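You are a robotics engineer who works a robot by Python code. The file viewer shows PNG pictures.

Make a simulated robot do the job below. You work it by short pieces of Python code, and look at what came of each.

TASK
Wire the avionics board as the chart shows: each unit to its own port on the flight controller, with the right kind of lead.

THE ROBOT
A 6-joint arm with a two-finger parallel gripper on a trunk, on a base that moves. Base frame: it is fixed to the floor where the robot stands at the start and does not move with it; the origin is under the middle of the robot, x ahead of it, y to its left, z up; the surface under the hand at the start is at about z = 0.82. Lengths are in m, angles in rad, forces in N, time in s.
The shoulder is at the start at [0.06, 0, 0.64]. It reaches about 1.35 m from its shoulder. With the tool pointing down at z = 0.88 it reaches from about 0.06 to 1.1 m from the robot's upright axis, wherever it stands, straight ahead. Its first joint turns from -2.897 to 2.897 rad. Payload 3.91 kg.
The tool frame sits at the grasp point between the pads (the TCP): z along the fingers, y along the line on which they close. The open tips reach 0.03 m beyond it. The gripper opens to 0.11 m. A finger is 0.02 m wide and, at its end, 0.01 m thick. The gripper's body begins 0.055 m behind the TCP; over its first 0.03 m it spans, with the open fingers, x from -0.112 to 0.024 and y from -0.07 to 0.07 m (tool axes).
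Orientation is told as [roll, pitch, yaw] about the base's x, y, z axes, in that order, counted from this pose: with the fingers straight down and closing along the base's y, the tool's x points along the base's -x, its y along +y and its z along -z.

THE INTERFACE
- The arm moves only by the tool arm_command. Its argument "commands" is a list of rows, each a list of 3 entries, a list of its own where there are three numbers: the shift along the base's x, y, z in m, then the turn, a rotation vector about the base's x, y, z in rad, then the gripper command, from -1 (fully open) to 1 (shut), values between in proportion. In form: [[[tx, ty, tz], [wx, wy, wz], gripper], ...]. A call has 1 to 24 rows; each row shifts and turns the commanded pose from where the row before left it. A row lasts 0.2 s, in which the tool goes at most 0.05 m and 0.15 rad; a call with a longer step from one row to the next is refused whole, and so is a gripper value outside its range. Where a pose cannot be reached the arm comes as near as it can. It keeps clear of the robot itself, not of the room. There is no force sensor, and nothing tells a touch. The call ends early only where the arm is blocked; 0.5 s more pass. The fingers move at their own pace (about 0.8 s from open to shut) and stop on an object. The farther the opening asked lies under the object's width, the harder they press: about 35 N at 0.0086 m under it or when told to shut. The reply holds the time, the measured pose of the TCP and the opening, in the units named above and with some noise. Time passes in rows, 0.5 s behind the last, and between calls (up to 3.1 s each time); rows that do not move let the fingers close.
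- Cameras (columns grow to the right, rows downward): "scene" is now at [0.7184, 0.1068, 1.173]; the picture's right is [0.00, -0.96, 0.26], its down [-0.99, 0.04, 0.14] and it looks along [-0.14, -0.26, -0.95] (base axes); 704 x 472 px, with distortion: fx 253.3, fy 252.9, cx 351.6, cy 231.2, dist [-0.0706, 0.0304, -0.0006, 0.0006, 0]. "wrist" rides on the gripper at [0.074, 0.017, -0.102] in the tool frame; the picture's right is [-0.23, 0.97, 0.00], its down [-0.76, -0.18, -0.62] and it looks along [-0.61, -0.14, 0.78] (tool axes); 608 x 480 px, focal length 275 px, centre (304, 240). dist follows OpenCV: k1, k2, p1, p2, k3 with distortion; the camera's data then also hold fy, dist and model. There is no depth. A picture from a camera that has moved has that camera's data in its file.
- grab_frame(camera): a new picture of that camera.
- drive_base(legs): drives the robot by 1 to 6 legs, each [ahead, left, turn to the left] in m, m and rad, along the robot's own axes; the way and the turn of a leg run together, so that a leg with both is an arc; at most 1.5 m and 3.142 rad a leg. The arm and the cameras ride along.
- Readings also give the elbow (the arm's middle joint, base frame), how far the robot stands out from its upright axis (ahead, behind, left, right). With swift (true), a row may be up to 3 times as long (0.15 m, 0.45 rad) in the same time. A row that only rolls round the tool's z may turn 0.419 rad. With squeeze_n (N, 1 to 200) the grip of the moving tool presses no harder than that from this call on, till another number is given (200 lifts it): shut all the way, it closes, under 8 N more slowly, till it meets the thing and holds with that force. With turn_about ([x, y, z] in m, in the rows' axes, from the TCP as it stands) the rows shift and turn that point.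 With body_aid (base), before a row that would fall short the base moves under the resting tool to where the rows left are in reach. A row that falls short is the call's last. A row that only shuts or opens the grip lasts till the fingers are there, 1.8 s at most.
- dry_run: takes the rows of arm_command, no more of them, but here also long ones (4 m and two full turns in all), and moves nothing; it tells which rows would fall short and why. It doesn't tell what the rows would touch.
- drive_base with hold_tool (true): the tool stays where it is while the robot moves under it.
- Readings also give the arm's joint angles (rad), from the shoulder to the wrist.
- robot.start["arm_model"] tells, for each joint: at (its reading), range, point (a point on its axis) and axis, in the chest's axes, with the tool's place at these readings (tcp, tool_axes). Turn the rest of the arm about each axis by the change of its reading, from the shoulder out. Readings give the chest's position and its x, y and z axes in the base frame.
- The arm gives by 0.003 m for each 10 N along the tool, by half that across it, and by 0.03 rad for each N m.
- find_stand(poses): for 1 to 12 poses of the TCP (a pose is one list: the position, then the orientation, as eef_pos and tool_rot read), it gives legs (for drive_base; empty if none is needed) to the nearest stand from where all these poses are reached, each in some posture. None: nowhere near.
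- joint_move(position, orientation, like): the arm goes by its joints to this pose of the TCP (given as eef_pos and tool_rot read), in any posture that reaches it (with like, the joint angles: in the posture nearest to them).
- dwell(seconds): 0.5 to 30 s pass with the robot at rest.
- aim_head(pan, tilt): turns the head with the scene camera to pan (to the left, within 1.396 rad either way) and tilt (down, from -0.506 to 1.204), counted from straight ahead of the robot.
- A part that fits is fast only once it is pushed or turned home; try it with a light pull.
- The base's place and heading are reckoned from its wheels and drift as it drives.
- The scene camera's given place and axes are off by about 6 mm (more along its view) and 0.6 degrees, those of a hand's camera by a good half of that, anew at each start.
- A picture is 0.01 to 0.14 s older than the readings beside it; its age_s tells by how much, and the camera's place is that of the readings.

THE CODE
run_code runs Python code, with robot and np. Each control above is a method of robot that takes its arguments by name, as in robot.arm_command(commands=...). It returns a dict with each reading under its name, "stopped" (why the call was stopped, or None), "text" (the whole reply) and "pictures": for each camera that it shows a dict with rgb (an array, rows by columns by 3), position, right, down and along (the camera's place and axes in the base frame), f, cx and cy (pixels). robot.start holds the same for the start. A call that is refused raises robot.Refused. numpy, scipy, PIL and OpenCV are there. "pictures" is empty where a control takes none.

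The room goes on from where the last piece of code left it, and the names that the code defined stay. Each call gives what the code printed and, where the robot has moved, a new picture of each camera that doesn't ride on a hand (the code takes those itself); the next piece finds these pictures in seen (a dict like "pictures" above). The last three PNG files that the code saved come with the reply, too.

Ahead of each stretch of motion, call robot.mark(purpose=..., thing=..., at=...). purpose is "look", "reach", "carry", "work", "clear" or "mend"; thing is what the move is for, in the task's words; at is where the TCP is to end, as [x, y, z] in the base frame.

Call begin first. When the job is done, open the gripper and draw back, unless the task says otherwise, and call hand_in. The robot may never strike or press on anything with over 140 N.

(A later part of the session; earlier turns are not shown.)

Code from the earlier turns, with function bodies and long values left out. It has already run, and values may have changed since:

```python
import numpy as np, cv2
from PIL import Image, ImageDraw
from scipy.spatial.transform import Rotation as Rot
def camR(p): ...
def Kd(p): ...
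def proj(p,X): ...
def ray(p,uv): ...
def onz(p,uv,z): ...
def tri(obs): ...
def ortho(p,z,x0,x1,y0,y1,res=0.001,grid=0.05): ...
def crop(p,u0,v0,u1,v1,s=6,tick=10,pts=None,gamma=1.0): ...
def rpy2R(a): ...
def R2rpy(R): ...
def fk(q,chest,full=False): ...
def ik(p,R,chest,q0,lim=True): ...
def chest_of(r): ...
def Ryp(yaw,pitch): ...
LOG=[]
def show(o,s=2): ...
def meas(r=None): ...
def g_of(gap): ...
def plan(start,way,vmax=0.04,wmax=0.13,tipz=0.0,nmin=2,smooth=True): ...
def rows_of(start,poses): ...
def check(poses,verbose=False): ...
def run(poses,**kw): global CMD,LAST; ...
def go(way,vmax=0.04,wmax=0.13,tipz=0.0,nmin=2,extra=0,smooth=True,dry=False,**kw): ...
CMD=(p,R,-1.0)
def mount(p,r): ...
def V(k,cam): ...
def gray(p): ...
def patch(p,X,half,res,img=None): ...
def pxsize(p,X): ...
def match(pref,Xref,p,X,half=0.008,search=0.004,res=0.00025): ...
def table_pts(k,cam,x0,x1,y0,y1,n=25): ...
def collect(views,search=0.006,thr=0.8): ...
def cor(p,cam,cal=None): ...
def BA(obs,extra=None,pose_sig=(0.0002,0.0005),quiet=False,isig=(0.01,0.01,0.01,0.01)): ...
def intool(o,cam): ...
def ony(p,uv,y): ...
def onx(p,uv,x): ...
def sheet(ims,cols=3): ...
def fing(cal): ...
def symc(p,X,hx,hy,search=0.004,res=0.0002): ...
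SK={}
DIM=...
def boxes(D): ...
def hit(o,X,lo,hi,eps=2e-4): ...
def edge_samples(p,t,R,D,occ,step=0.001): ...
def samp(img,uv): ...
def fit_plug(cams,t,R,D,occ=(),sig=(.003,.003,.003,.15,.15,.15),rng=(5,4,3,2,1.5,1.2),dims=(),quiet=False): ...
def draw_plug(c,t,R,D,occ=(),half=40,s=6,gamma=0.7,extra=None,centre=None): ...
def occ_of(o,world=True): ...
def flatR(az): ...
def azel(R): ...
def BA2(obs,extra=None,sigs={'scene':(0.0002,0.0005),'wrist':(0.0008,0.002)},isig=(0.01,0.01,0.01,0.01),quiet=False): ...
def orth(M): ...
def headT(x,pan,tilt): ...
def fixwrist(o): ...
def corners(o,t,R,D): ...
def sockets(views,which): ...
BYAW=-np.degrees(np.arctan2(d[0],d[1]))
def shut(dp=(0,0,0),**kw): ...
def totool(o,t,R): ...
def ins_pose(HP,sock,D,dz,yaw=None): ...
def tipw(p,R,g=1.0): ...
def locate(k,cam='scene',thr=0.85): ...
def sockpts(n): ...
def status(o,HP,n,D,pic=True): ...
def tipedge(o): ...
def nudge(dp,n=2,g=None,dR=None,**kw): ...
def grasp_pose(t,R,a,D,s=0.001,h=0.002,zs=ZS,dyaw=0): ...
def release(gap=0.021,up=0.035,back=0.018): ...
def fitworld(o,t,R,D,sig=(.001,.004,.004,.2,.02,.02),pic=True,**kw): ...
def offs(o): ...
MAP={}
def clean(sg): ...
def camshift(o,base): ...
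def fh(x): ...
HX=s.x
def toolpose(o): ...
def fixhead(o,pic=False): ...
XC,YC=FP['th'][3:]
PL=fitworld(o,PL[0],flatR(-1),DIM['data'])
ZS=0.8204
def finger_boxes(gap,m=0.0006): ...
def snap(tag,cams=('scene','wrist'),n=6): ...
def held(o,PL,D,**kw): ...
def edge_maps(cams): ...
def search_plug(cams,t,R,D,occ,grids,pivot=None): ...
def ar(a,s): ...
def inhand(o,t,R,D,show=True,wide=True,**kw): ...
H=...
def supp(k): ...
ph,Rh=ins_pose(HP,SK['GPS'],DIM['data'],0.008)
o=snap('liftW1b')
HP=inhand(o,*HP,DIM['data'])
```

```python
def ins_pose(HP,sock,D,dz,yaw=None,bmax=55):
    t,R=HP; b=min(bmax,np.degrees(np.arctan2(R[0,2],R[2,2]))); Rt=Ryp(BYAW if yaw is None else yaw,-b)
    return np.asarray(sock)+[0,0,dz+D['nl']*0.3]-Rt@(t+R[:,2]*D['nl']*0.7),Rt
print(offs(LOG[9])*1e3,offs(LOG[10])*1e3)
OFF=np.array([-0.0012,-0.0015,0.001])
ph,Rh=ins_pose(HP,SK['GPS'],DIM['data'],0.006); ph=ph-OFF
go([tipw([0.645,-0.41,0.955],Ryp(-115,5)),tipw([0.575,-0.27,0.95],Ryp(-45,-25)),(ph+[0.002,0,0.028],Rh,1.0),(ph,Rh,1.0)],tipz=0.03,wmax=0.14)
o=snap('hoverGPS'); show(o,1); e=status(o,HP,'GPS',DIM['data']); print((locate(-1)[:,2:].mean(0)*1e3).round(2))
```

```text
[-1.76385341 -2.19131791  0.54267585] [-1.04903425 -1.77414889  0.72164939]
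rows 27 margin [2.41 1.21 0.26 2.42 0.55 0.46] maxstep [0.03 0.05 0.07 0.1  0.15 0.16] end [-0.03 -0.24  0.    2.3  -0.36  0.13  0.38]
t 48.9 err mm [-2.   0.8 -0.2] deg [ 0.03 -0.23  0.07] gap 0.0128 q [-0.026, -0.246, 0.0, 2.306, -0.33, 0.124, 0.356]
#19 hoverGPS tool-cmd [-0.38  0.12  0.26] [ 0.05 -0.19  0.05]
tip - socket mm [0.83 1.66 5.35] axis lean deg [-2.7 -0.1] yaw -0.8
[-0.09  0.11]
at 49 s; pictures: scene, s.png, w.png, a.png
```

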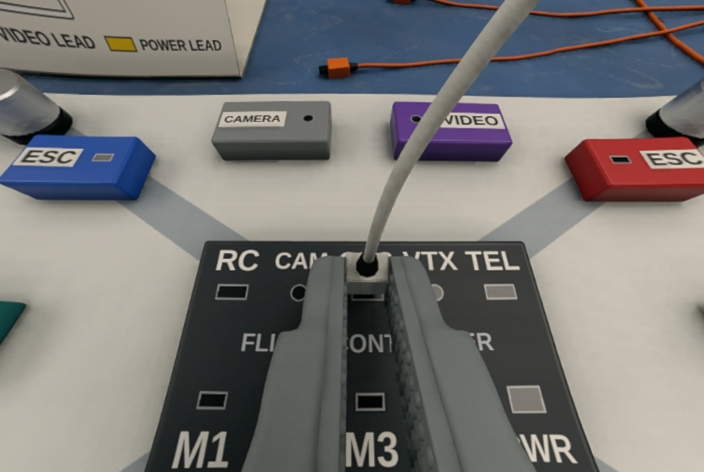

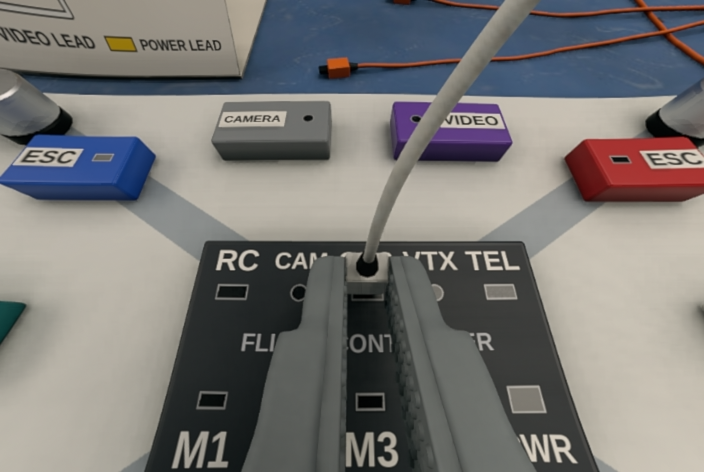

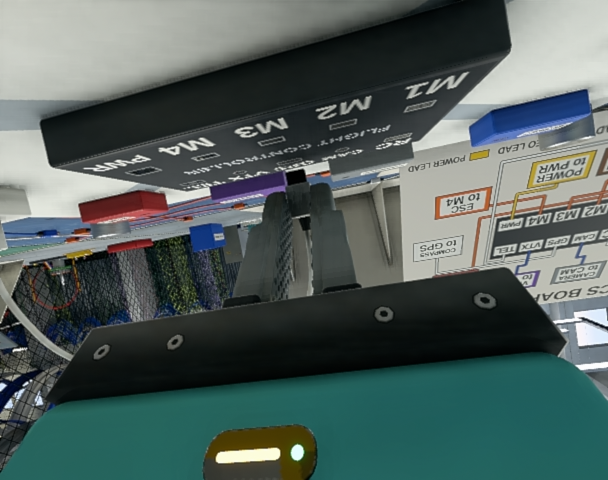

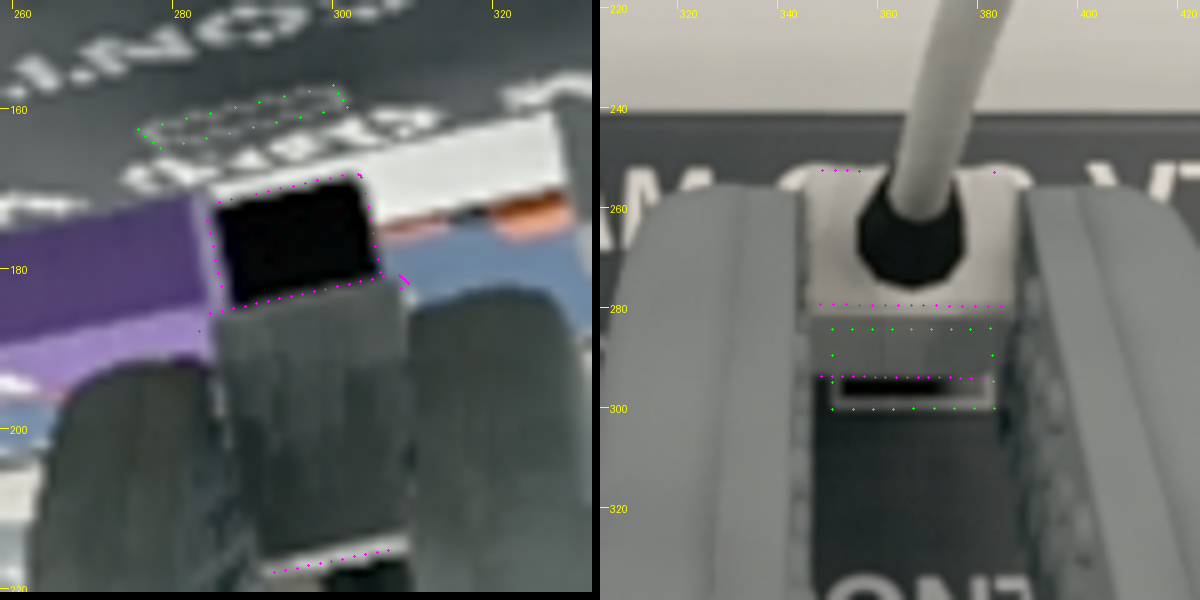

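```python
def refit(o,HP,D,show=False):
    cams=[intool(o,'wrist'),intool(o,'scene')]; occ=occ_of(o,False)
    t,R=fit_plug(cams,*HP,D,occ,sig=(.001,.0005,.001,.005,.03,.01),rng=(2.5,2,1.5,1.0,1.0))
    print('in hand',(t*1e3).round(2),'angle %.1f'%np.degrees(np.arctan2(R[0,2],R[2,2])),'tip',((t+R[:,2]*D['nl'])*1e3).round(2))
    return t,R
HP2=refit(o,HP,DIM['data']); e=status(o,HP2,'GPS',DIM['data'])
```

```text
fit n [53, 25] rms px 0.27 move [ 0.2 -0.3 -0.4] [-0.  -1.6 -0.1] sd [0.07 0.12 0.07] [0.3 0.3 0.5] {}
in hand [ 7.81 -0.36 36.46] angle 56.3 tip [14.05 -0.39 40.62]
tip - socket mm [0.8  1.36 5.79] axis lean deg [-1.1 -0.1] yaw -0.7
at 49 s; pictures: a.png
```

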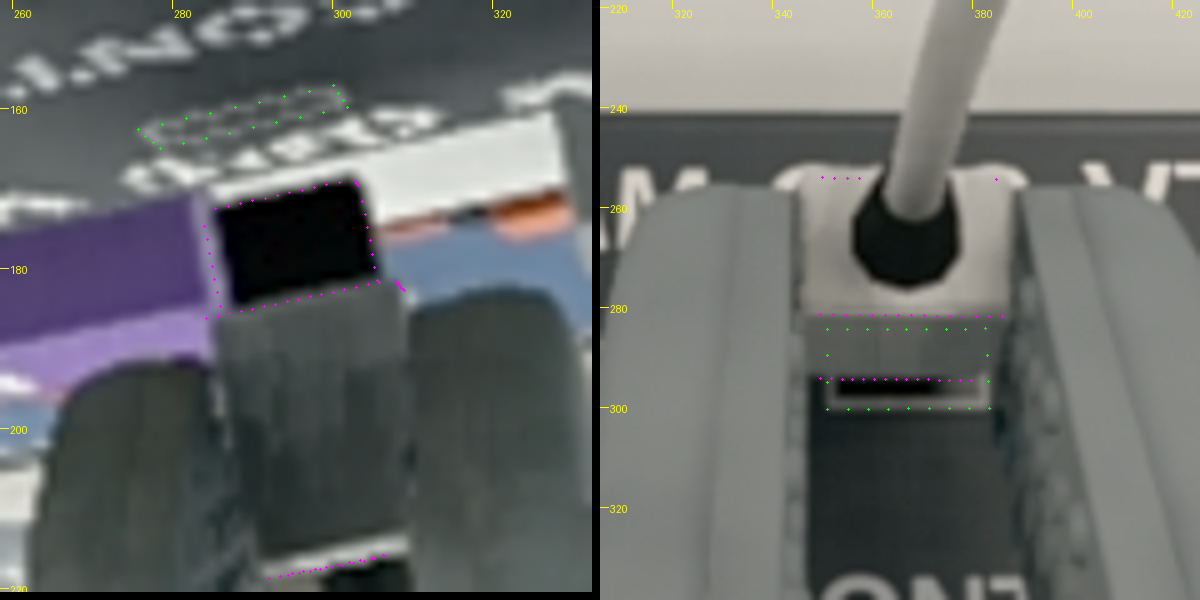

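```python
DIM['data'].update(nw=0.0101,nh=0.004)
e=status(o,HP,'GPS',DIM['data'],pic=False)
robot.mark(purpose='carry',thing='data lead to GPS',at=[float(v) for v in CMD[0]-e-[0,0,0.008]])
nudge(-e+[0,0,0.0015],dR=[0,0,np.radians(0.4)])
o=snap('mouthGPS'); e=status(o,HP,'GPS',DIM['data'])
```

```text
tip - socket mm [0.83 1.66 5.35] axis lean deg [-2.7 -0.1] yaw -0.8
t 49.8 err mm [-1.   0.7  0.9] deg [-0.07 -0.    0.1 ] gap 0.0128 q [-0.017, -0.243, 0.0, 2.311, -0.222, 0.115, 0.237]
#20 mouthGPS tool-cmd [ 0.   -0.84  0.72] [-0.01 -0.06  0.15]
tip - socket mm [ 0.3  -0.77  1.9 ] axis lean deg [-2.8 -0.2] yaw -0.3
at 50 s; pictures: scene, a.png
```

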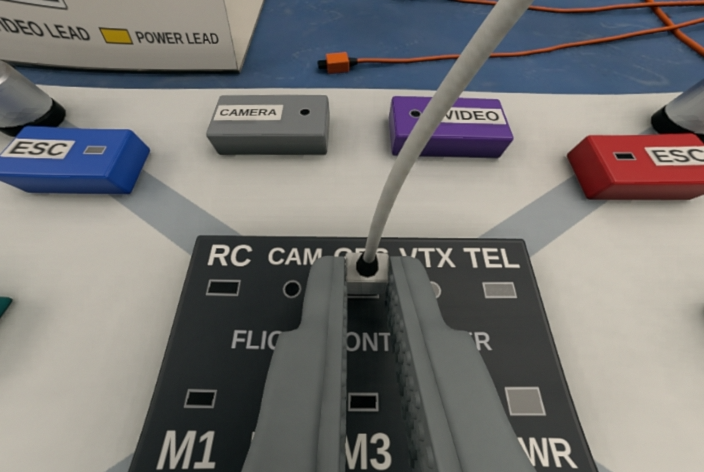

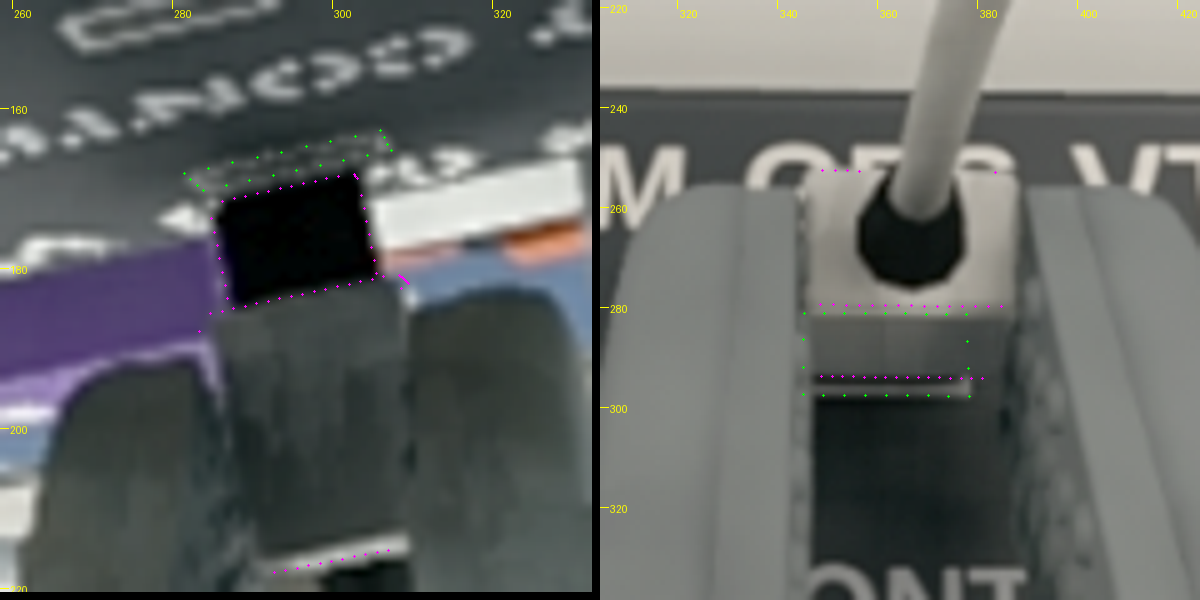

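```python
def push(n,HP,D,e,k=0.6,name=''):
    "enter, check, press home; returns the last error"
    p0,R,g=CMD; c=np.r_[-e[:2]*k,0]
    robot.mark(purpose='work',thing=name,at=[float(v) for v in p0+c-[0,0,e[2]+0.008]])
    run([(p0+c+[0,0,-z],R,g) for z in (max(e[2]-0.0003,0.0005),e[2]+0.0025,e[2]+0.0055)])
    o=snap('enter'+n,n=3); e=status(o,HP,n,D,pic=False)
    if e[2]>-0.0018:
        print('NOT ENTERED'); status(o,HP,n,D); return o,e,False
    return home(n,HP,D,o,e)
def home(n,HP,D,o,e,defl=0.0068):
    d=offs(o)[2]-0.001; go_=(e[2]+0.0082)+defl-d
    nudge([0,0,-go_],n=3)
    o=snap('home'+n); e=status(o,HP,n,D)
    return o,e,True
o,e,ok=push('GPS',HP,DIM['data'],e,name='data lead into GPS')
```

```text
t 50.7 err mm [-1.3  0.2  3.2] deg [-0.   -0.41  0.25] gap 0.0128 q [-0.017, -0.241, 0.0, 2.32, -0.251, 0.098, 0.267]
#21 enterGPS tool-cmd [-0.69 -1.03  4.  ] [ 0.05 -0.43  0.18]
tip - socket mm [-0.34 -0.44 -2.06] axis lean deg [-2.5 -0.1] yaw -0.3
t 51.7 err mm [-3.4 -0.5  7.4] deg [ 0.02 -0.92  0.18] gap 0.0128 q [-0.016, -0.236, 0.0, 2.33, -0.318, 0.075, 0.333]
#22 homeGPS tool-cmd [-1.05 -0.97  7.8 ] [ 0.1  -0.88  0.21]
tip - socket mm [-0.43 -0.35 -7.99] axis lean deg [-2.  -0.1] yaw -0.2
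at 52 s; pictures: scene, a.png
```

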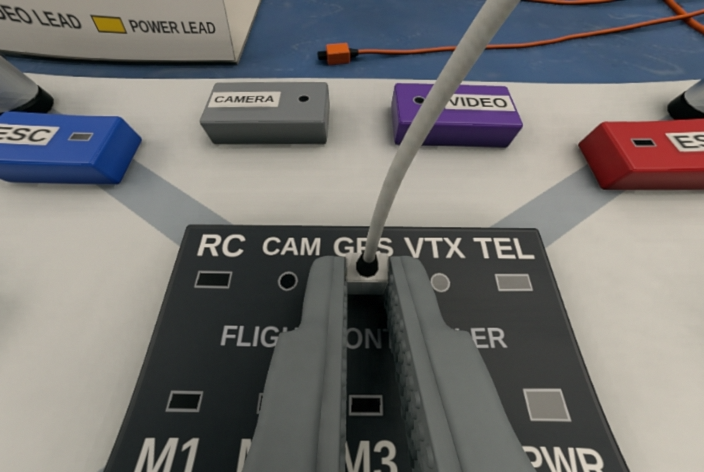

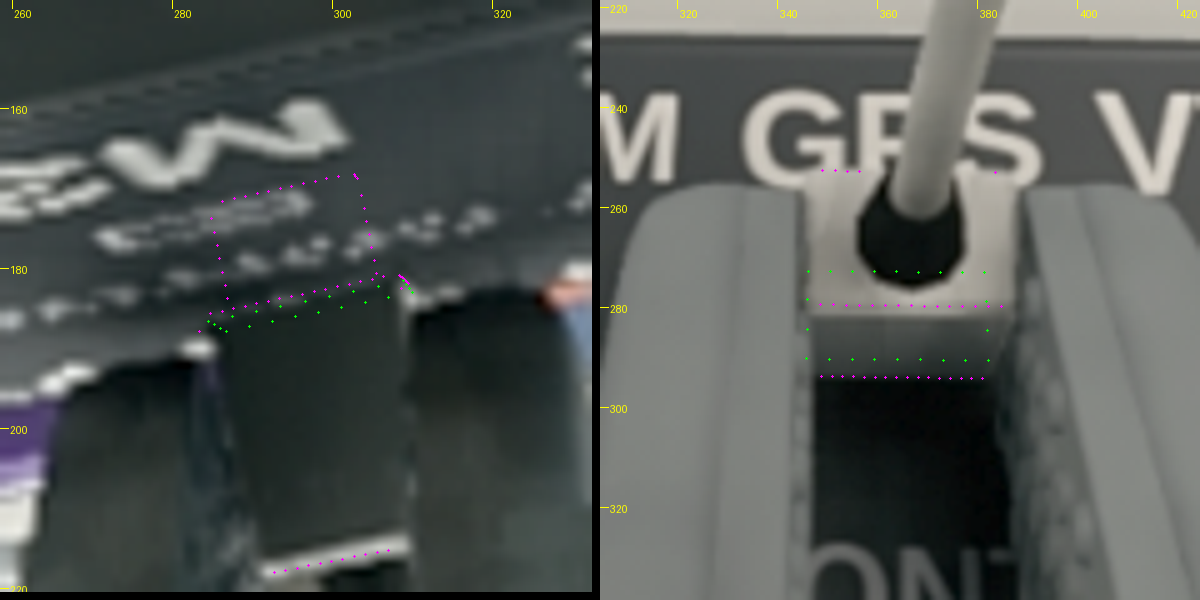

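```python
def letgo(n,HP,D,o,gap=0.020,name='',pull=0.0015):
    robot.mark(purpose='work',thing='light pull on '+name,at=[float(v) for v in CMD[0]+[0,0,offs(o)[2]]])
    nudge([0,0,offs(o)[2]-0.001+pull],n=2)
    o=snap('pull'+n,n=2); e=status(o,HP,n,D,pic=False)
    if e[2]>-0.007: print('CAME OUT?'); return None
    op,out=release(gap)
    robot.mark(purpose='clear',thing=name,at=[float(v) for v in out[0]])
    run([op]); return out
out=letgo('GPS',HP,DIM['data'],o,name='data lead at GPS')
G=g_of(0.024)
robot.mark(purpose='reach',thing='video lead',at=[0.46,-0.622,0.852])
go([out,tipw([0.44,-0.22,0.95],Ryp(0,-45),G),tipw([0.43,-0.30,1.01],Ryp(0,-30),G)],tipz=0.03)
o=snap('over1'); show(o,2)
```

```text
t 52.4 err mm [-2.9 -0.5 -0.5] deg [ 0.07 -0.06  0.23] gap 0.0128 q [-0.017, -0.237, 0.0, 2.325, -0.255, 0.096, 0.271]
#23 pullGPS tool-cmd [-0.67 -1.   -0.03] [ 0.08 -0.02  0.17]
tip - socket mm [-0.58 -0.41 -7.91] axis lean deg [-2.9 -0.1] yaw -0.3
t 53.0 err mm [-2.1 -1.1 -1.2] deg [0.03 0.11 0.07] gap 0.0199 q [-0.014, -0.237, 0.0, 2.323, -0.23, 0.098, 0.246]
rows 7 margin [2.62 1.09 0.24 2.63 1.04 2.72] maxstep [0.07 0.06 0.09 0.11 0.19 0.13] end [ 0.24 -0.31  0.    1.98  0.14  0.97 -0.29]
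t 55.0 err mm [-2.4  1.8  0.7] deg [ 0.   -0.08  0.06] gap 0.0238 q [0.241, -0.318, 0.0, 1.977, 0.141, 0.972, -0.283]
#24 over1 tool-cmd [-1.13  0.23  0.45] [ 0.05 -0.08  0.03]
at 55 s; pictures: scene, s.png, w.png
```

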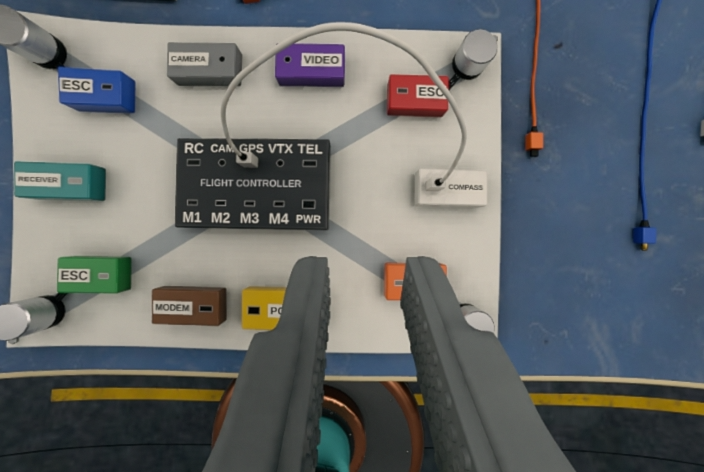

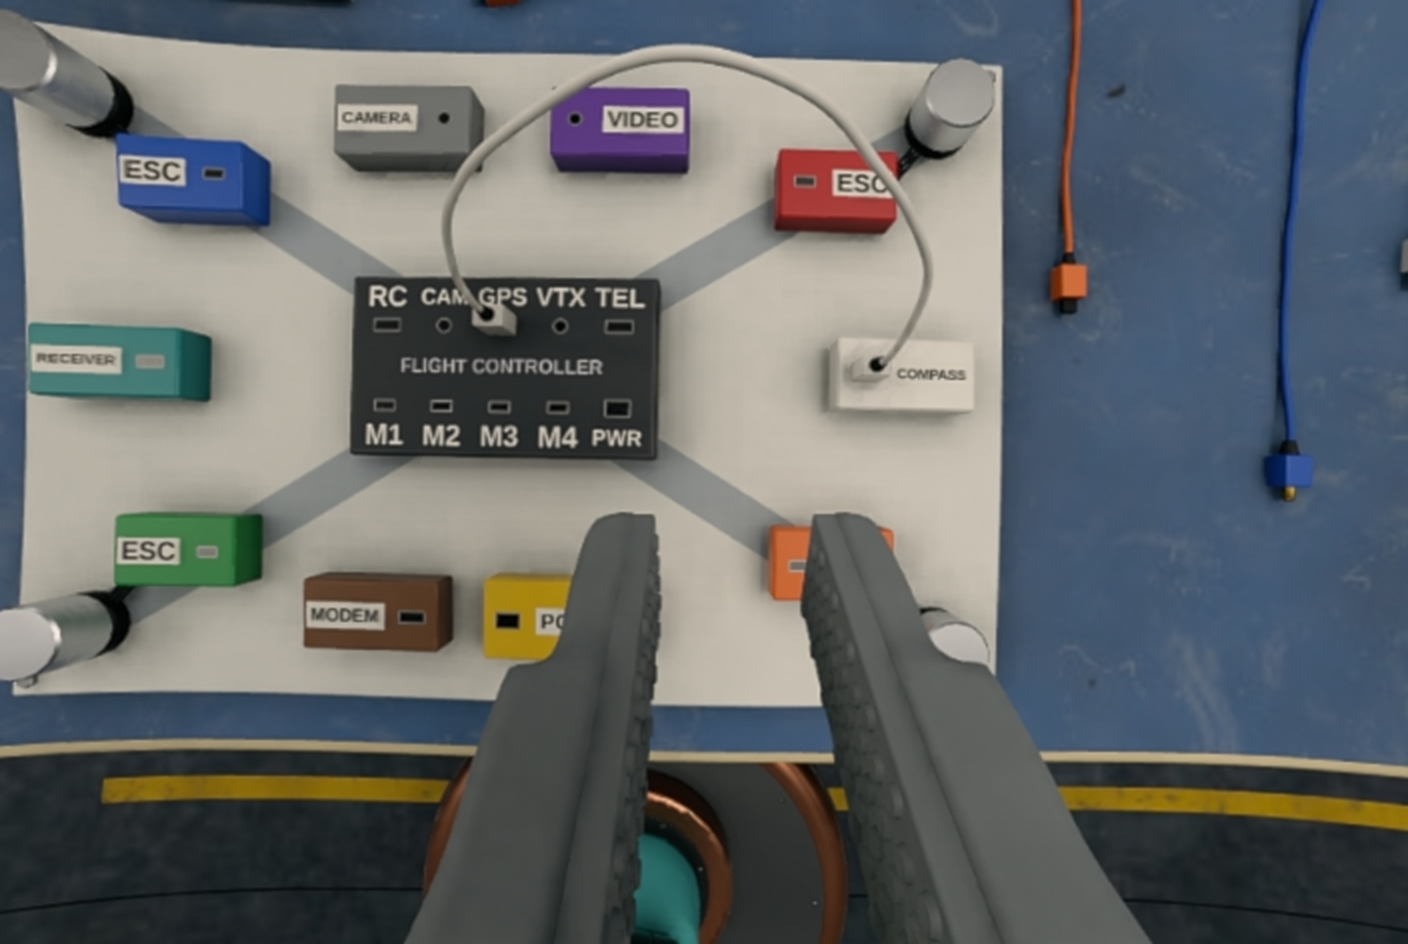

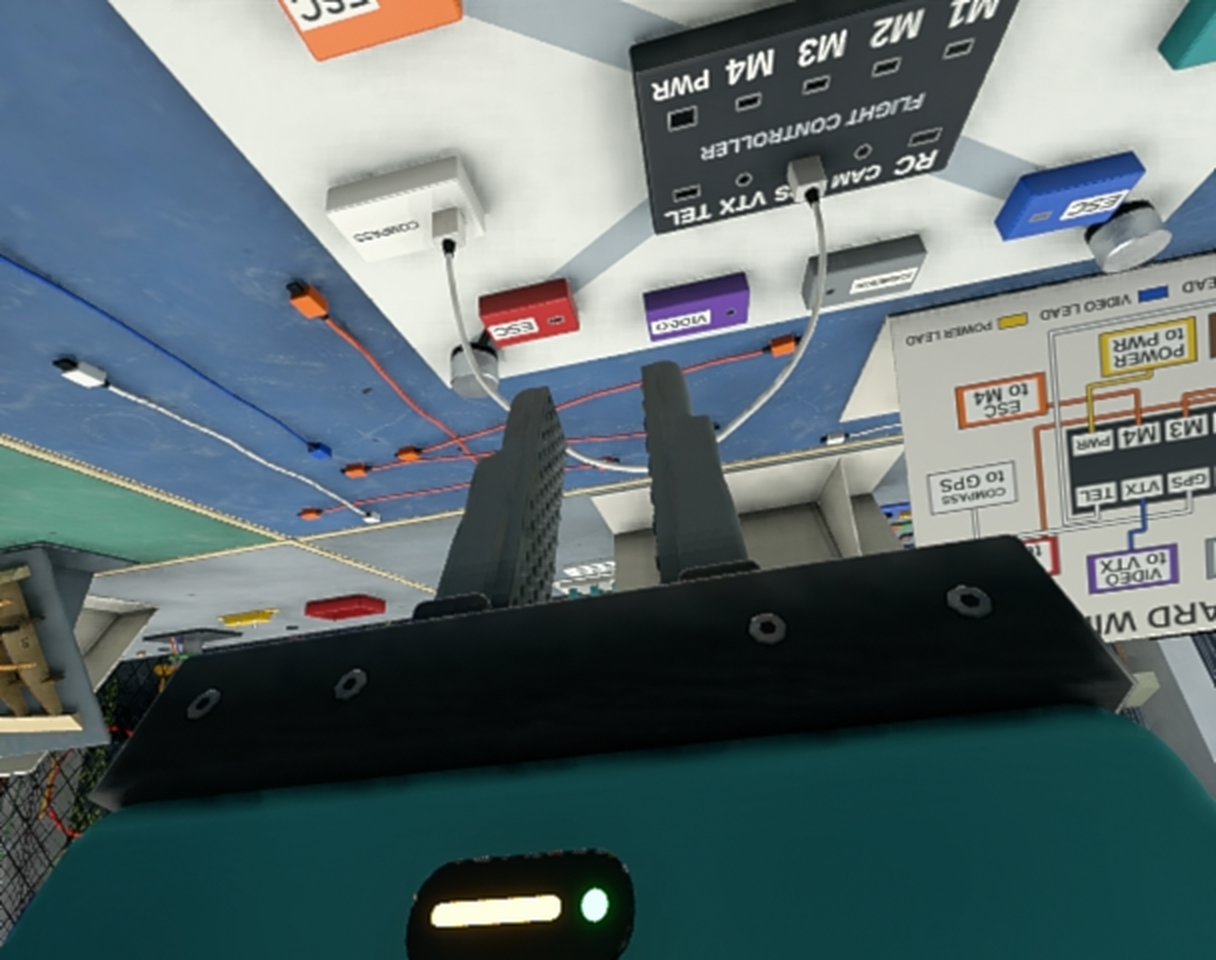

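```python
def cable3d(o,uvs,uvw):
    "scene points against a wrist polyline"
    s=cor(o['scene'],'scene'); w=cor(o['wrist'],'wrist'); uvw=np.array(uvw,float); L=np.vstack([np.linspace(uvw[i],uvw[i+1],30) for i in range(len(uvw)-1)]); out=[]
    for uv in uvs:
        X=s['position']+ray(s,[uv])[0]*np.linspace(0.05,0.45,400)[:,None]; d=np.linalg.norm(np.nan_to_num(proj(w,X),nan=1e4)[:,None]-L[None],axis=2).min(1); out.append(np.r_[X[d.argmin()],d.min()])
    return np.array(out)
print(cable3d(o,[(224,112),(240,77),(285,42),(340,23),(400,44),(445,92),(464,135)],[(406,100),(412,135),(404,175),(385,200),(358,221),(320,235),(285,226),(250,202),(232,170),(224,130)]).round(3))
for uv,uw in (((481,45),(238,187)),((8,7),(566,121))): print('motor',tri([(V(-1,'scene'),uv),(V(-1,'wrist'),uw)]))
t,R,kd=MAP['B1near']; D=DIM['video']
PL=fit_plug([V(-1,'scene')],t,R,D,sig=(.0005,.004,.004,.15,.01,.01)); print(PL[0],azel(PL[1]))
pg,Rg=grasp_pose(*PL,38,D)
robot.mark(purpose='reach',thing='video lead',at=[float(v) for v in pg])
go([tipw([0.445,-0.53,0.975],Ryp(0,5),G),(pg+[0.006,0,0.04],Rg,G)],tipz=0.03)
o=snap('hoverB1'); PL=fitworld(o,*PL,D,dims=('W','H','L','nw'))
```

```text
[[ 0.537 -0.197  0.905  0.079]
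 [ 0.65  -0.148  0.769  0.079]
 [ 0.534 -0.264  0.981  0.196]
 [ 0.542 -0.289  0.983  0.243]
 [ 0.534 -0.318  0.979  0.284]
 [ 0.52  -0.345  0.964  0.29 ]
 [ 0.519 -0.382  0.906  2.313]]
motor (array([ 0.63923198, -0.42717757,  0.84313297]), [array([-3.5 ,  0.74]), array([-1.83,  1.09])])
motor (array([0.68477072, 0.07230527, 0.8176272 ]), [array([1.43, 0.7 ]), array([0.47, 0.22])])
fit n [91] rms px 0.26 move [-0.  -0.6  0.7] [-0.3  0.1 -0.1] sd [0.49 0.63 0.16] [1.4 0.6 0.5] {}
[ 0.43209174 -0.62287561  0.82594692] [178.2   0.2   0.1]
rows 12 margin [2.3  1.15 0.59 2.53 0.16 2.47] maxstep [0.06 0.07 0.06 0.06 0.1  0.05] end [ 0.56  0.39  0.    1.49 -0.33  1.85 -0.52]
t 58.0 err mm [-1.   0.   0.7] deg [0.1  0.21 0.05] gap 0.0238 q [0.565, 0.374, 0.0, 1.497, -0.33, 1.848, -0.524]
#25 hoverB1 tool-cmd [-0.17 -1.34  0.79] [-0.    0.18  0.02]
fit n [83, 72] rms px 0.29 move [-0.1 -0.6 -1. ] [2.1 1.9 0.9] sd [0.12 0.08 0.12] [0.4 0.6 0.6] {'W': np.float64(13.28), 'H': np.float64(8.89), 'L': np.float64(16.87), 'nw': np.float64(1.71)}
plug [ 433.  -623.5  825.8] [-179.7    2.    -0.8]
at 58 s; pictures: scene, a.png
```

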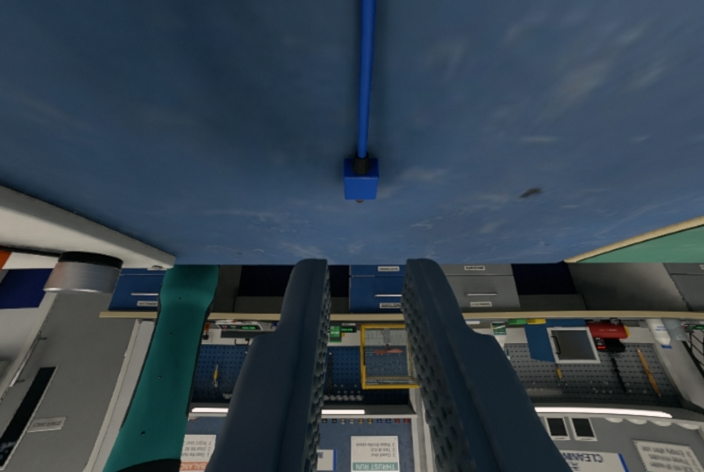

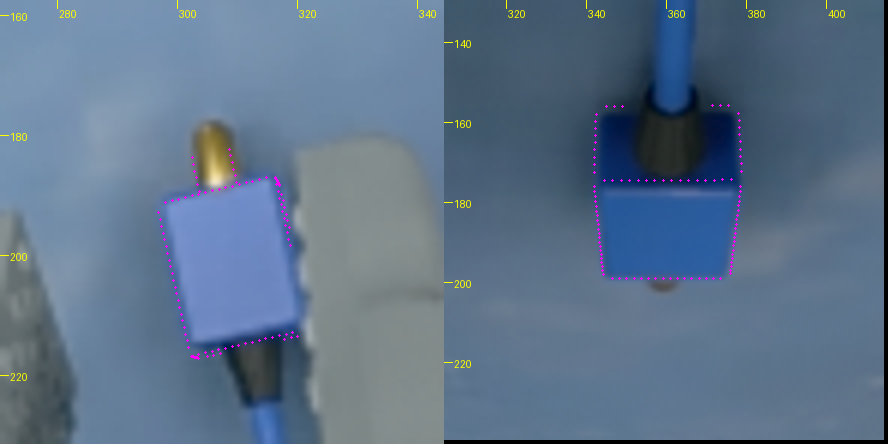

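```python
DIM['video'].update(W=0.0133,L=0.017,H=0.009,nw=0.0043,nh=0.0043,nl=0.0078); D=DIM['video']
def grasp_pose(t,R,a,D,f=0.0018,h=0.002,zs=None,dyaw=0):
    "upper pad corner f behind the plug's front face, lower corner h above the surface"
    az=np.degrees(np.arctan2(R[1,2],R[0,2])); d=np.array([np.cos(np.radians(az)),np.sin(np.radians(az)),0])
    Rt=Ryp(az+180+dyaw,a); c=t-d*(f+0.0194*np.cos(np.radians(a))); c[2]=(ZS if zs is None else zs)+h
    return c-Rt@np.array([-0.0097+XC,0.0001,0.0293]),Rt
def descend(o,PL,D,a=38,G=None,h=0.0018,zs=None,name='',side=0,f=0.0018):
    G=CMD[2] if G is None else G
    pg,Rg=grasp_pose(*PL,a,D,h=h,zs=zs,f=f); pc=pg-offs(o)*[1,1,0]-[0,0,0.0014]+Rg[:,1]*side
    robot.mark(purpose='reach',thing=name,at=[float(v) for v in pg])
    go([(pc+[0,0,0.012],Rg,G),(pc,Rg,G)],vmax=0.015,tipz=0.025)
    o=snap('down'); PL=fitworld(o,*PL,D,sig=(.001,.003,.003,.1,.05,.03)); corners(o,*PL,D)
    tt,Rt=toolpose(o); err=tt-grasp_pose(*PL,a,D,h=h,zs=zs,f=f)[0]; print('off',(err*1e3).round(1),'yaw off %.1f'%np.degrees(np.arcsin(Rt[:,1]@PL[1][:,2])))
    return o,PL,err
PL=fitworld(o,*PL,D,pic=False)
o,PL,err=descend(o,PL,D,name='video lead')
```

```text
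fit n [85, 75] rms px 0.32 move [-0.   0.2  0.1] [-0.7  0.  -0.3] sd [0.11 0.09 0.11] [0.4 0.4 0.6] {}
plug [ 433.  -623.4  825.8] [179.6   2.   -0.5]
rows 5 margin [2.3  1.67 1.   2.53 0.16 2.48] maxstep [0.   0.   0.02 0.   0.02 0.  ] end [ 0.56  0.39  0.    1.56 -0.33  1.77 -0.51]
t 59.6 err mm [-1.  -3.1  0.3] deg [ 0.14  0.04 -0.3 ] gap 0.0238 q [0.567, 0.382, 0.0, 1.56, -0.332, 1.77, -0.518]
#26 down tool-cmd [ 0.02 -3.72  0.45] [ 0.1  -0.02 -0.3 ]
fit n [103, 75] rms px 0.31 move [ 0.1 -0.1  0.2] [0.1 0.9 0.1] sd [0.14 0.1  0.08] [0.4 0.5 0.5] {}
plug [ 432.8 -623.5  825.9] [179.7   2.9  -0.5]
c1: s -0.7 depth 8.2 side -1.8 | c2 behind front 1.8 | z of c1 821.2
off [ 0.4 -2.3 -0.9] yaw off -0.4
at 60 s; pictures: scene, a.png
```

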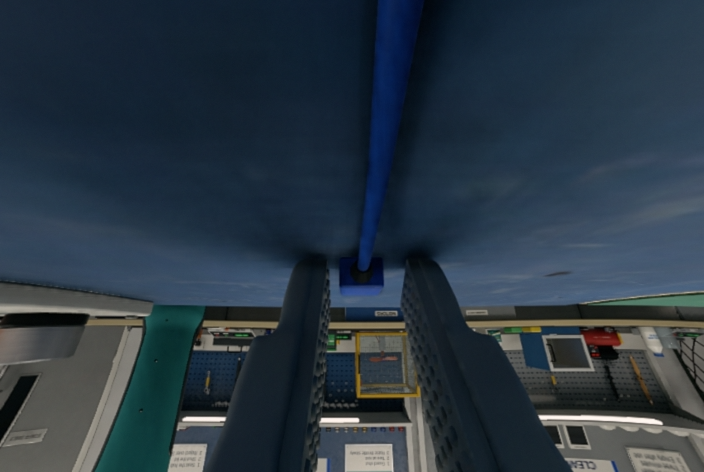

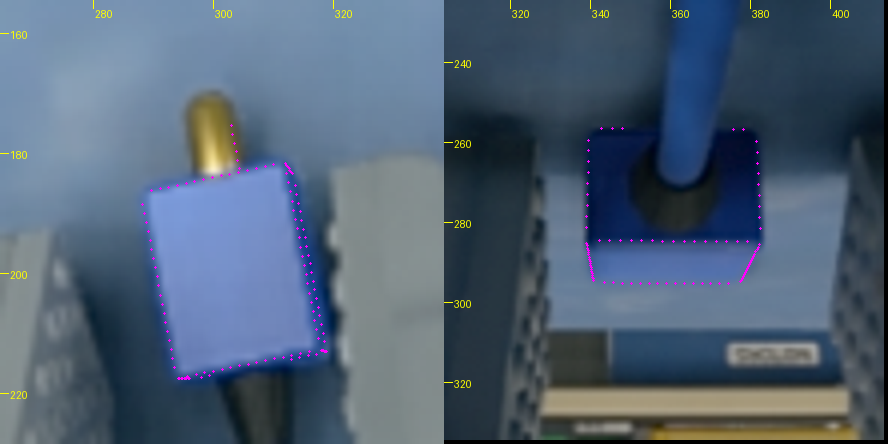

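```python
print(supp(24),supp(25),supp(26))
shut((0,0.0015,0.0005))
o=snap('shutB1'); HP=held(o,PL,D); tt,Rt=toolpose(o); corners(o,tt+Rt@HP[0],Rt@HP[1],D)
```

```text
[([-0.865, 0.008, 0.501], 0.0496, 'tip 0.0237 cam -0.1173')] [([-0.785, 0.039, -0.618], 0.1946, 'tip -0.0107 cam 0.0034'), ([-0.03, -0.999, -0.024], 0.0669, 'tip -0.0004 cam -0.0196')] [([-0.788, 0.02, -0.615], 0.1953, 'tip -0.0106 cam 0.0025'), ([-0.015, -1.0, -0.014], 0.0633, 'tip -0.0003 cam -0.0195')]
t 60.2 err mm [-0.8 -0.6 -0.1] deg [ 0.14  0.04 -0.36] gap 0.0128 q [0.565, 0.38, 0.0, 1.564, -0.332, 1.772, -0.517]
#27 shutB1 tool-cmd [-0.07 -2.94  0.42] [ 0.15  0.04 -0.29]
fit n [25, 29] rms px 0.22 move [ 0.1 -0.1 -0. ] [ 0.3  0.7 -0.1] sd [0.1  0.11 0.09] [0.3 0.4 0.6] {}
in hand [ 4.84 -0.13 38.59] angle 45.5 side tilt -0.3 twist -0.1 tip [10.41 -0.18 44.05]
c1: s 0.2 depth 7.9 side 0.4 | c2 behind front 2.9 | z of c1 821.7
at 60 s; pictures: scene, a.png
```

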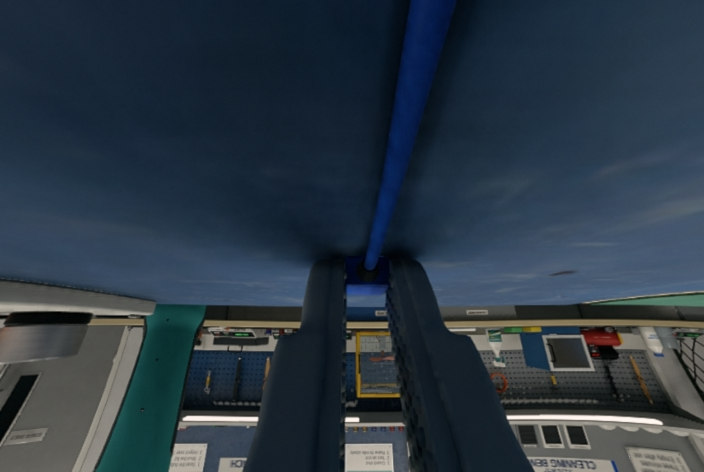

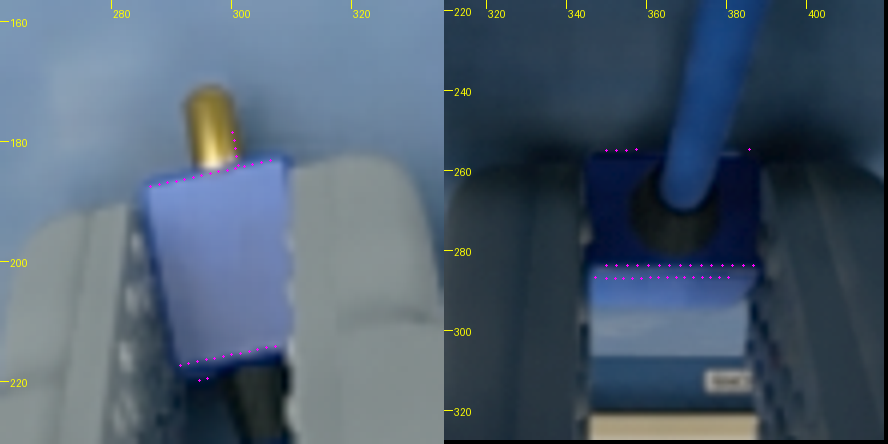

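```python
DIM['video'].update(W=0.0137,L=0.0175)
def held(o,PL,D,wide=False,**kw):
    t,R=totool(o,*PL); c=t-R[:,2]*D['L']/2; z=R[:,2]*[1,0,1]; z/=np.linalg.norm(z); y=np.array([0,np.sign(R[1,1]),0.]); R=np.c_[np.cross(y,z),y,z]; c[1]=0.0
    t=c+z*D['L']/2; cams=[intool(o,'wrist'),intool(o,'scene')]; occ=occ_of(o,False)
    print('expected angle %.1f'%np.degrees(np.arctan2(R[0,2],R[2,2])),(t*1e3).round(1))
    t,R,sc=search_plug(cams,t,R,D,occ,{0:ar(.0015,.0003),2:ar(.0015,.0003),4:np.radians(ar(8 if wide else 4,1))})
    return inhand(o,t,R,D,wide=False,**kw)
HP=held(o,PL,D); corners(o,tt+Rt@HP[0],Rt@HP[1],D)
```

```text
expected angle 54.9 [ 6.7  0.  36.7]
fit n [28, 27] rms px 0.24 move [-0.2  0.1 -0.4] [ 0.1 -0.6  0.2] sd [0.13 0.15 0.09] [0.4 0.5 0.6] {}
in hand [ 6.68  0.09 36.54] angle 54.2 side tilt -0.1 twist 0.2 tip [13.01  0.08 41.1 ]
c1: s 0.1 depth 8.1 side 0.3 | c2 behind front 1.7 | z of c1 821.7
at 60 s; pictures: a.png
```

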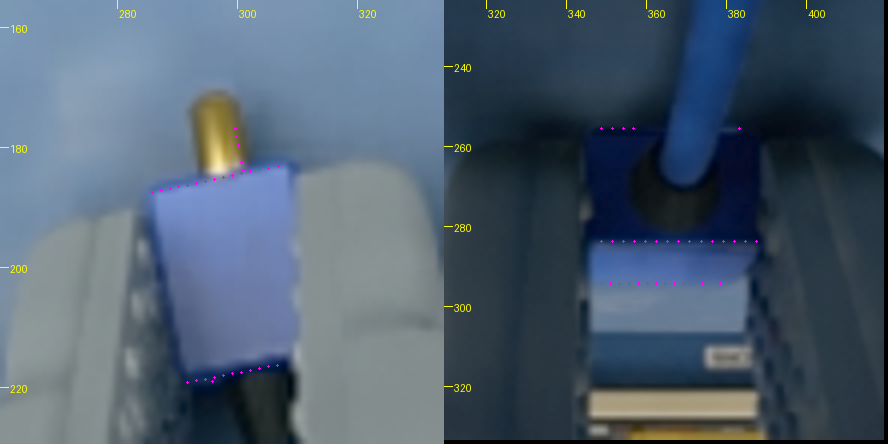

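```python
_es=edge_samples
def boxes(D):
    k=0.6 if D.get('round') else 1
    return [(np.array([-D['H']/2,-D['W']/2,-D['L']]),np.array([D['H']/2,D['W']/2,0])),(np.array([-k*D['nh']/2,-k*D['nw']/2,0]),np.array([k*D['nh']/2,k*D['nw']/2,D['nl']]))]
HP=inhand(o,*HP,D,wide=False,show=False)
ph,Rh=ins_pose(HP,SK['uVIDEO'],D,0.006,yaw=-75)
robot.mark(purpose='carry',thing='video lead to VIDEO',at=[float(v) for v in ph])
go([tipw([0.47,-0.62,0.90],Ryp(0,28)),tipw([0.63,-0.60,1.06],Ryp(-10,5)),tipw([0.70,-0.50,1.10],Ryp(-25,0)),tipw([0.735,-0.335,1.10],Ryp(-40,0))],tipz=0.03,vmax=0.033)
o=snap('hangB1',n=2); show(o,1)
```

```text
fit n [32, 28] rms px 0.24 move [-0.   0.2 -0. ] [ 0.1 -0.1  0.1] sd [0.13 0.13 0.09] [0.4 0.4 0.6] {}
in hand [ 6.65  0.29 36.55] angle 54.1 side tilt -0.2 twist 0.3 tip [12.97  0.26 41.13]
rows 20 margin [2.3  1.55 0.73 2.53 0.13 2.45] maxstep [0.04 0.03 0.09 0.04 0.02 0.1 ] end [ 0.16  0.49  0.    0.81 -0.    1.85  0.54]
t 64.8 err mm [-0.1  1.5  0.1] deg [ 0.17 -0.07 -0.11] gap 0.0127 q [0.166, 0.475, 0.0, 0.82, 0.002, 1.84, 0.543]
#28 hangB1 tool-cmd [ 0.28 -1.18  0.31] [ 0.1  -0.16 -0.11]
at 65 s; pictures: scene, s.png, w.png
```

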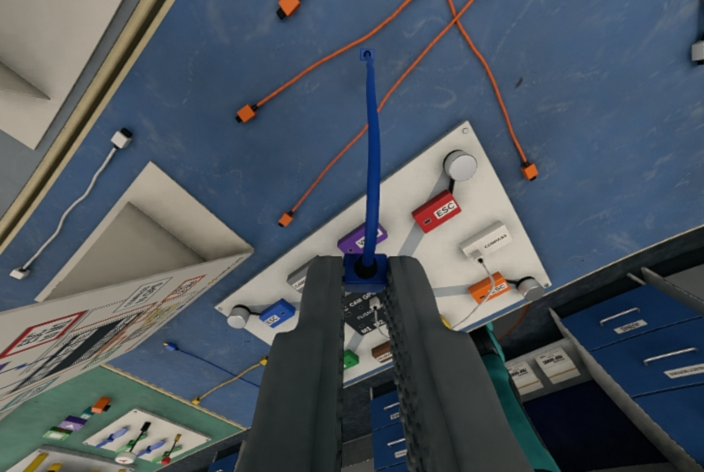

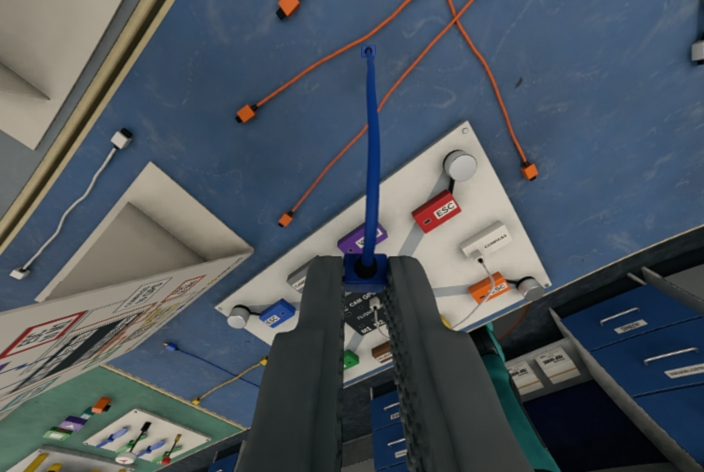

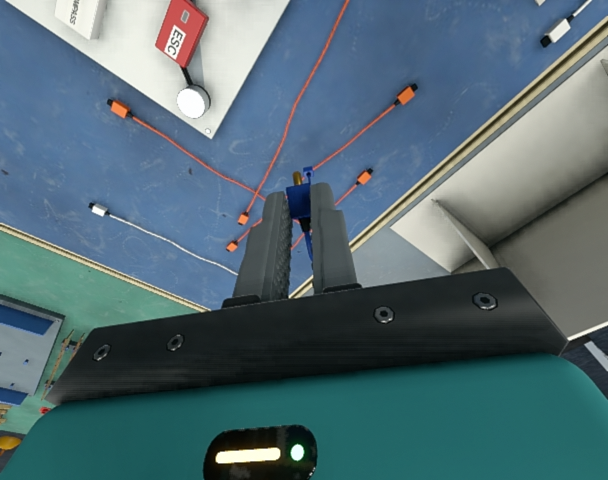

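```python
print(tri([(V(-1,'scene'),(369,51)),(V(-1,'wrist'),(308,172))]))
OFF=np.array([-0.0005,-0.001,0.0006]); ph=ph-OFF
go([tipw([0.733,-0.333,1.04],Ryp(-40,-5)),tipw([0.68,-0.285,0.965],Ryp(-45,-30)),(ph+[0.004,-0.004,0.03],Ryp(-70,-52),1.0),(ph,Rh,1.0)],tipz=0.03,vmax=0.025,wmax=0.12)
o=snap('hoverVIDEO'); show(o,1); e=status(o,HP,'uVIDEO',D)
```

```text
(array([ 0.79571021, -0.40329553,  0.86733419]), [array([-0.98, -0.08]), array([-0.67,  0.12])])
rows 15 margin [2.63 1.58 0.73 1.86 0.17 1.06] maxstep [0.05 0.06 0.13 0.14 0.15 0.19] end [-0.23  0.2   0.    1.83 -1.    1.29  1.94]
t 72.1 err mm [-1.9  1.1  0.1] deg [-0.15 -0.04 -0.06] gap 0.0127 q [-0.234, 0.19, 0.0, 1.836, -1.004, 1.293, 1.943]
#29 hoverVIDEO tool-cmd [-1.64  0.13  0.08] [-0.12 -0.06  0.01]
tip - socket mm [-1.11  1.05  5.54] axis lean deg [-0.1 -0.2] yaw -74.4
at 72 s; pictures: scene, s.png, w.png, a.png
```

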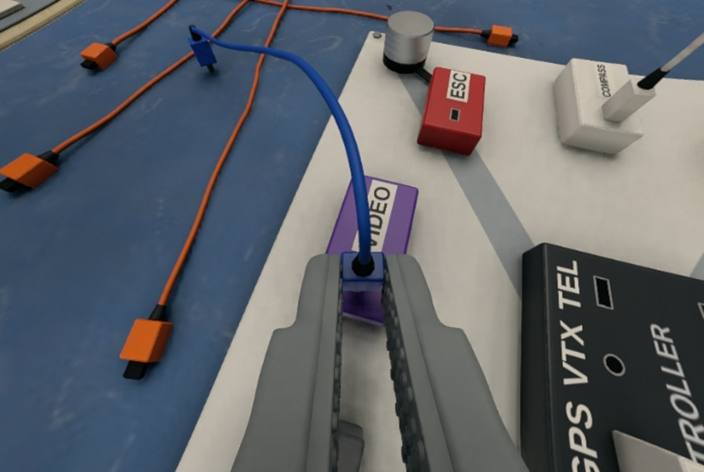

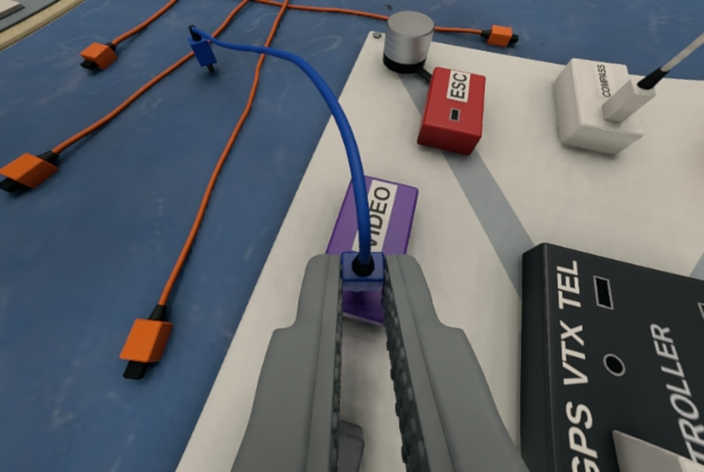

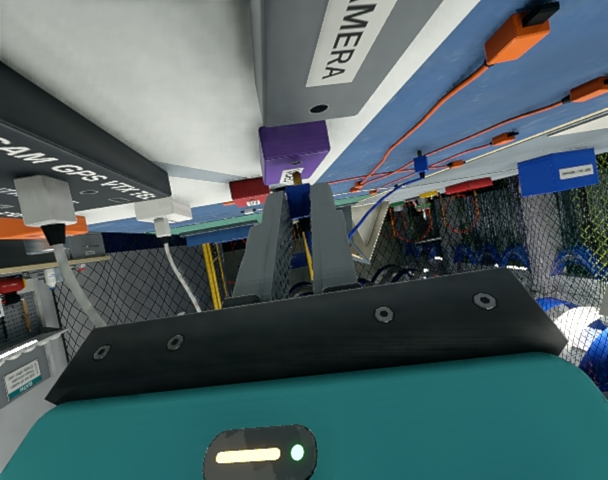

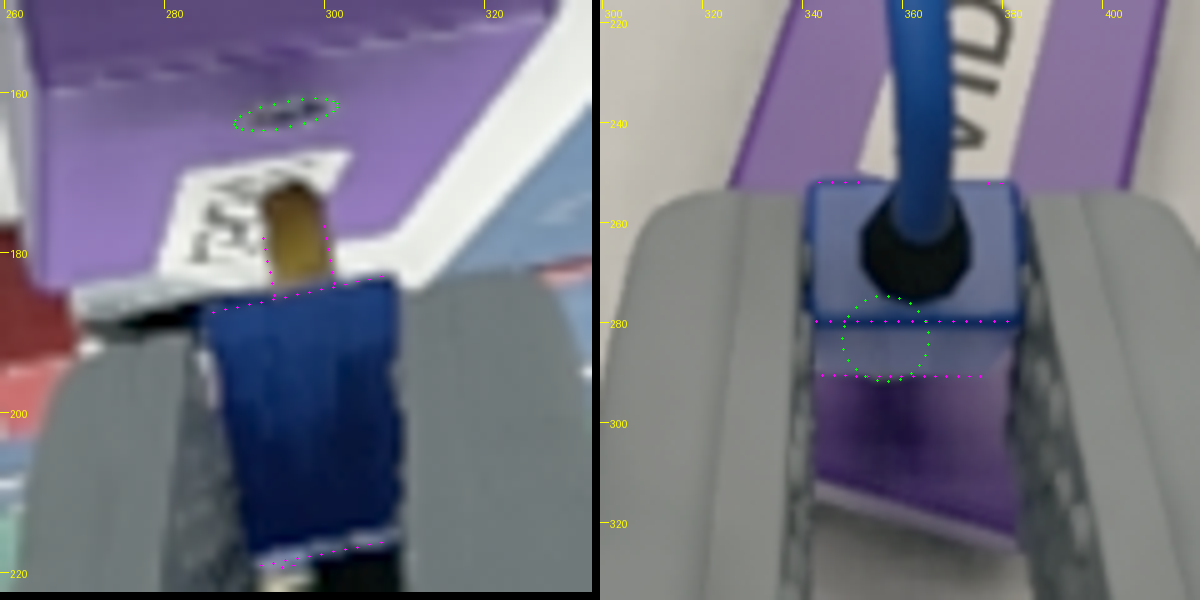

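```python
def tomouth(n,HP,D,e,k=0.85,name='',dR=None):
    robot.mark(purpose='carry',thing=name,at=[float(v) for v in CMD[0]-e-[0,0,0.008]])
    nudge(np.r_[-e[:2]*k,-e[2]+0.0012],dR=dR)
    o=snap('mouth'+n,n=4); e=status(o,HP,n,D); return o,e
o,e=tomouth('uVIDEO',HP,D,e,name='video lead to VIDEO')
if np.abs(e[:2]).max()<0.001: o,e,ok=push('uVIDEO',HP,D,e,name='video lead into VIDEO')
```

```text
t 72.9 err mm [-2.   0.5 -0.1] deg [-0.13 -0.1   0.04] gap 0.0127 q [-0.23, 0.194, 0.0, 1.84, -1.007, 1.286, 1.946]
#30 mouthuVIDEO tool-cmd [-0.66 -1.36  0.52] [-0.11 -0.09  0.01]
tip - socket mm [ 0.83 -1.32  1.64] axis lean deg [-0.1 -0.2] yaw -74.4
at 73 s; pictures: scene, a.png
```

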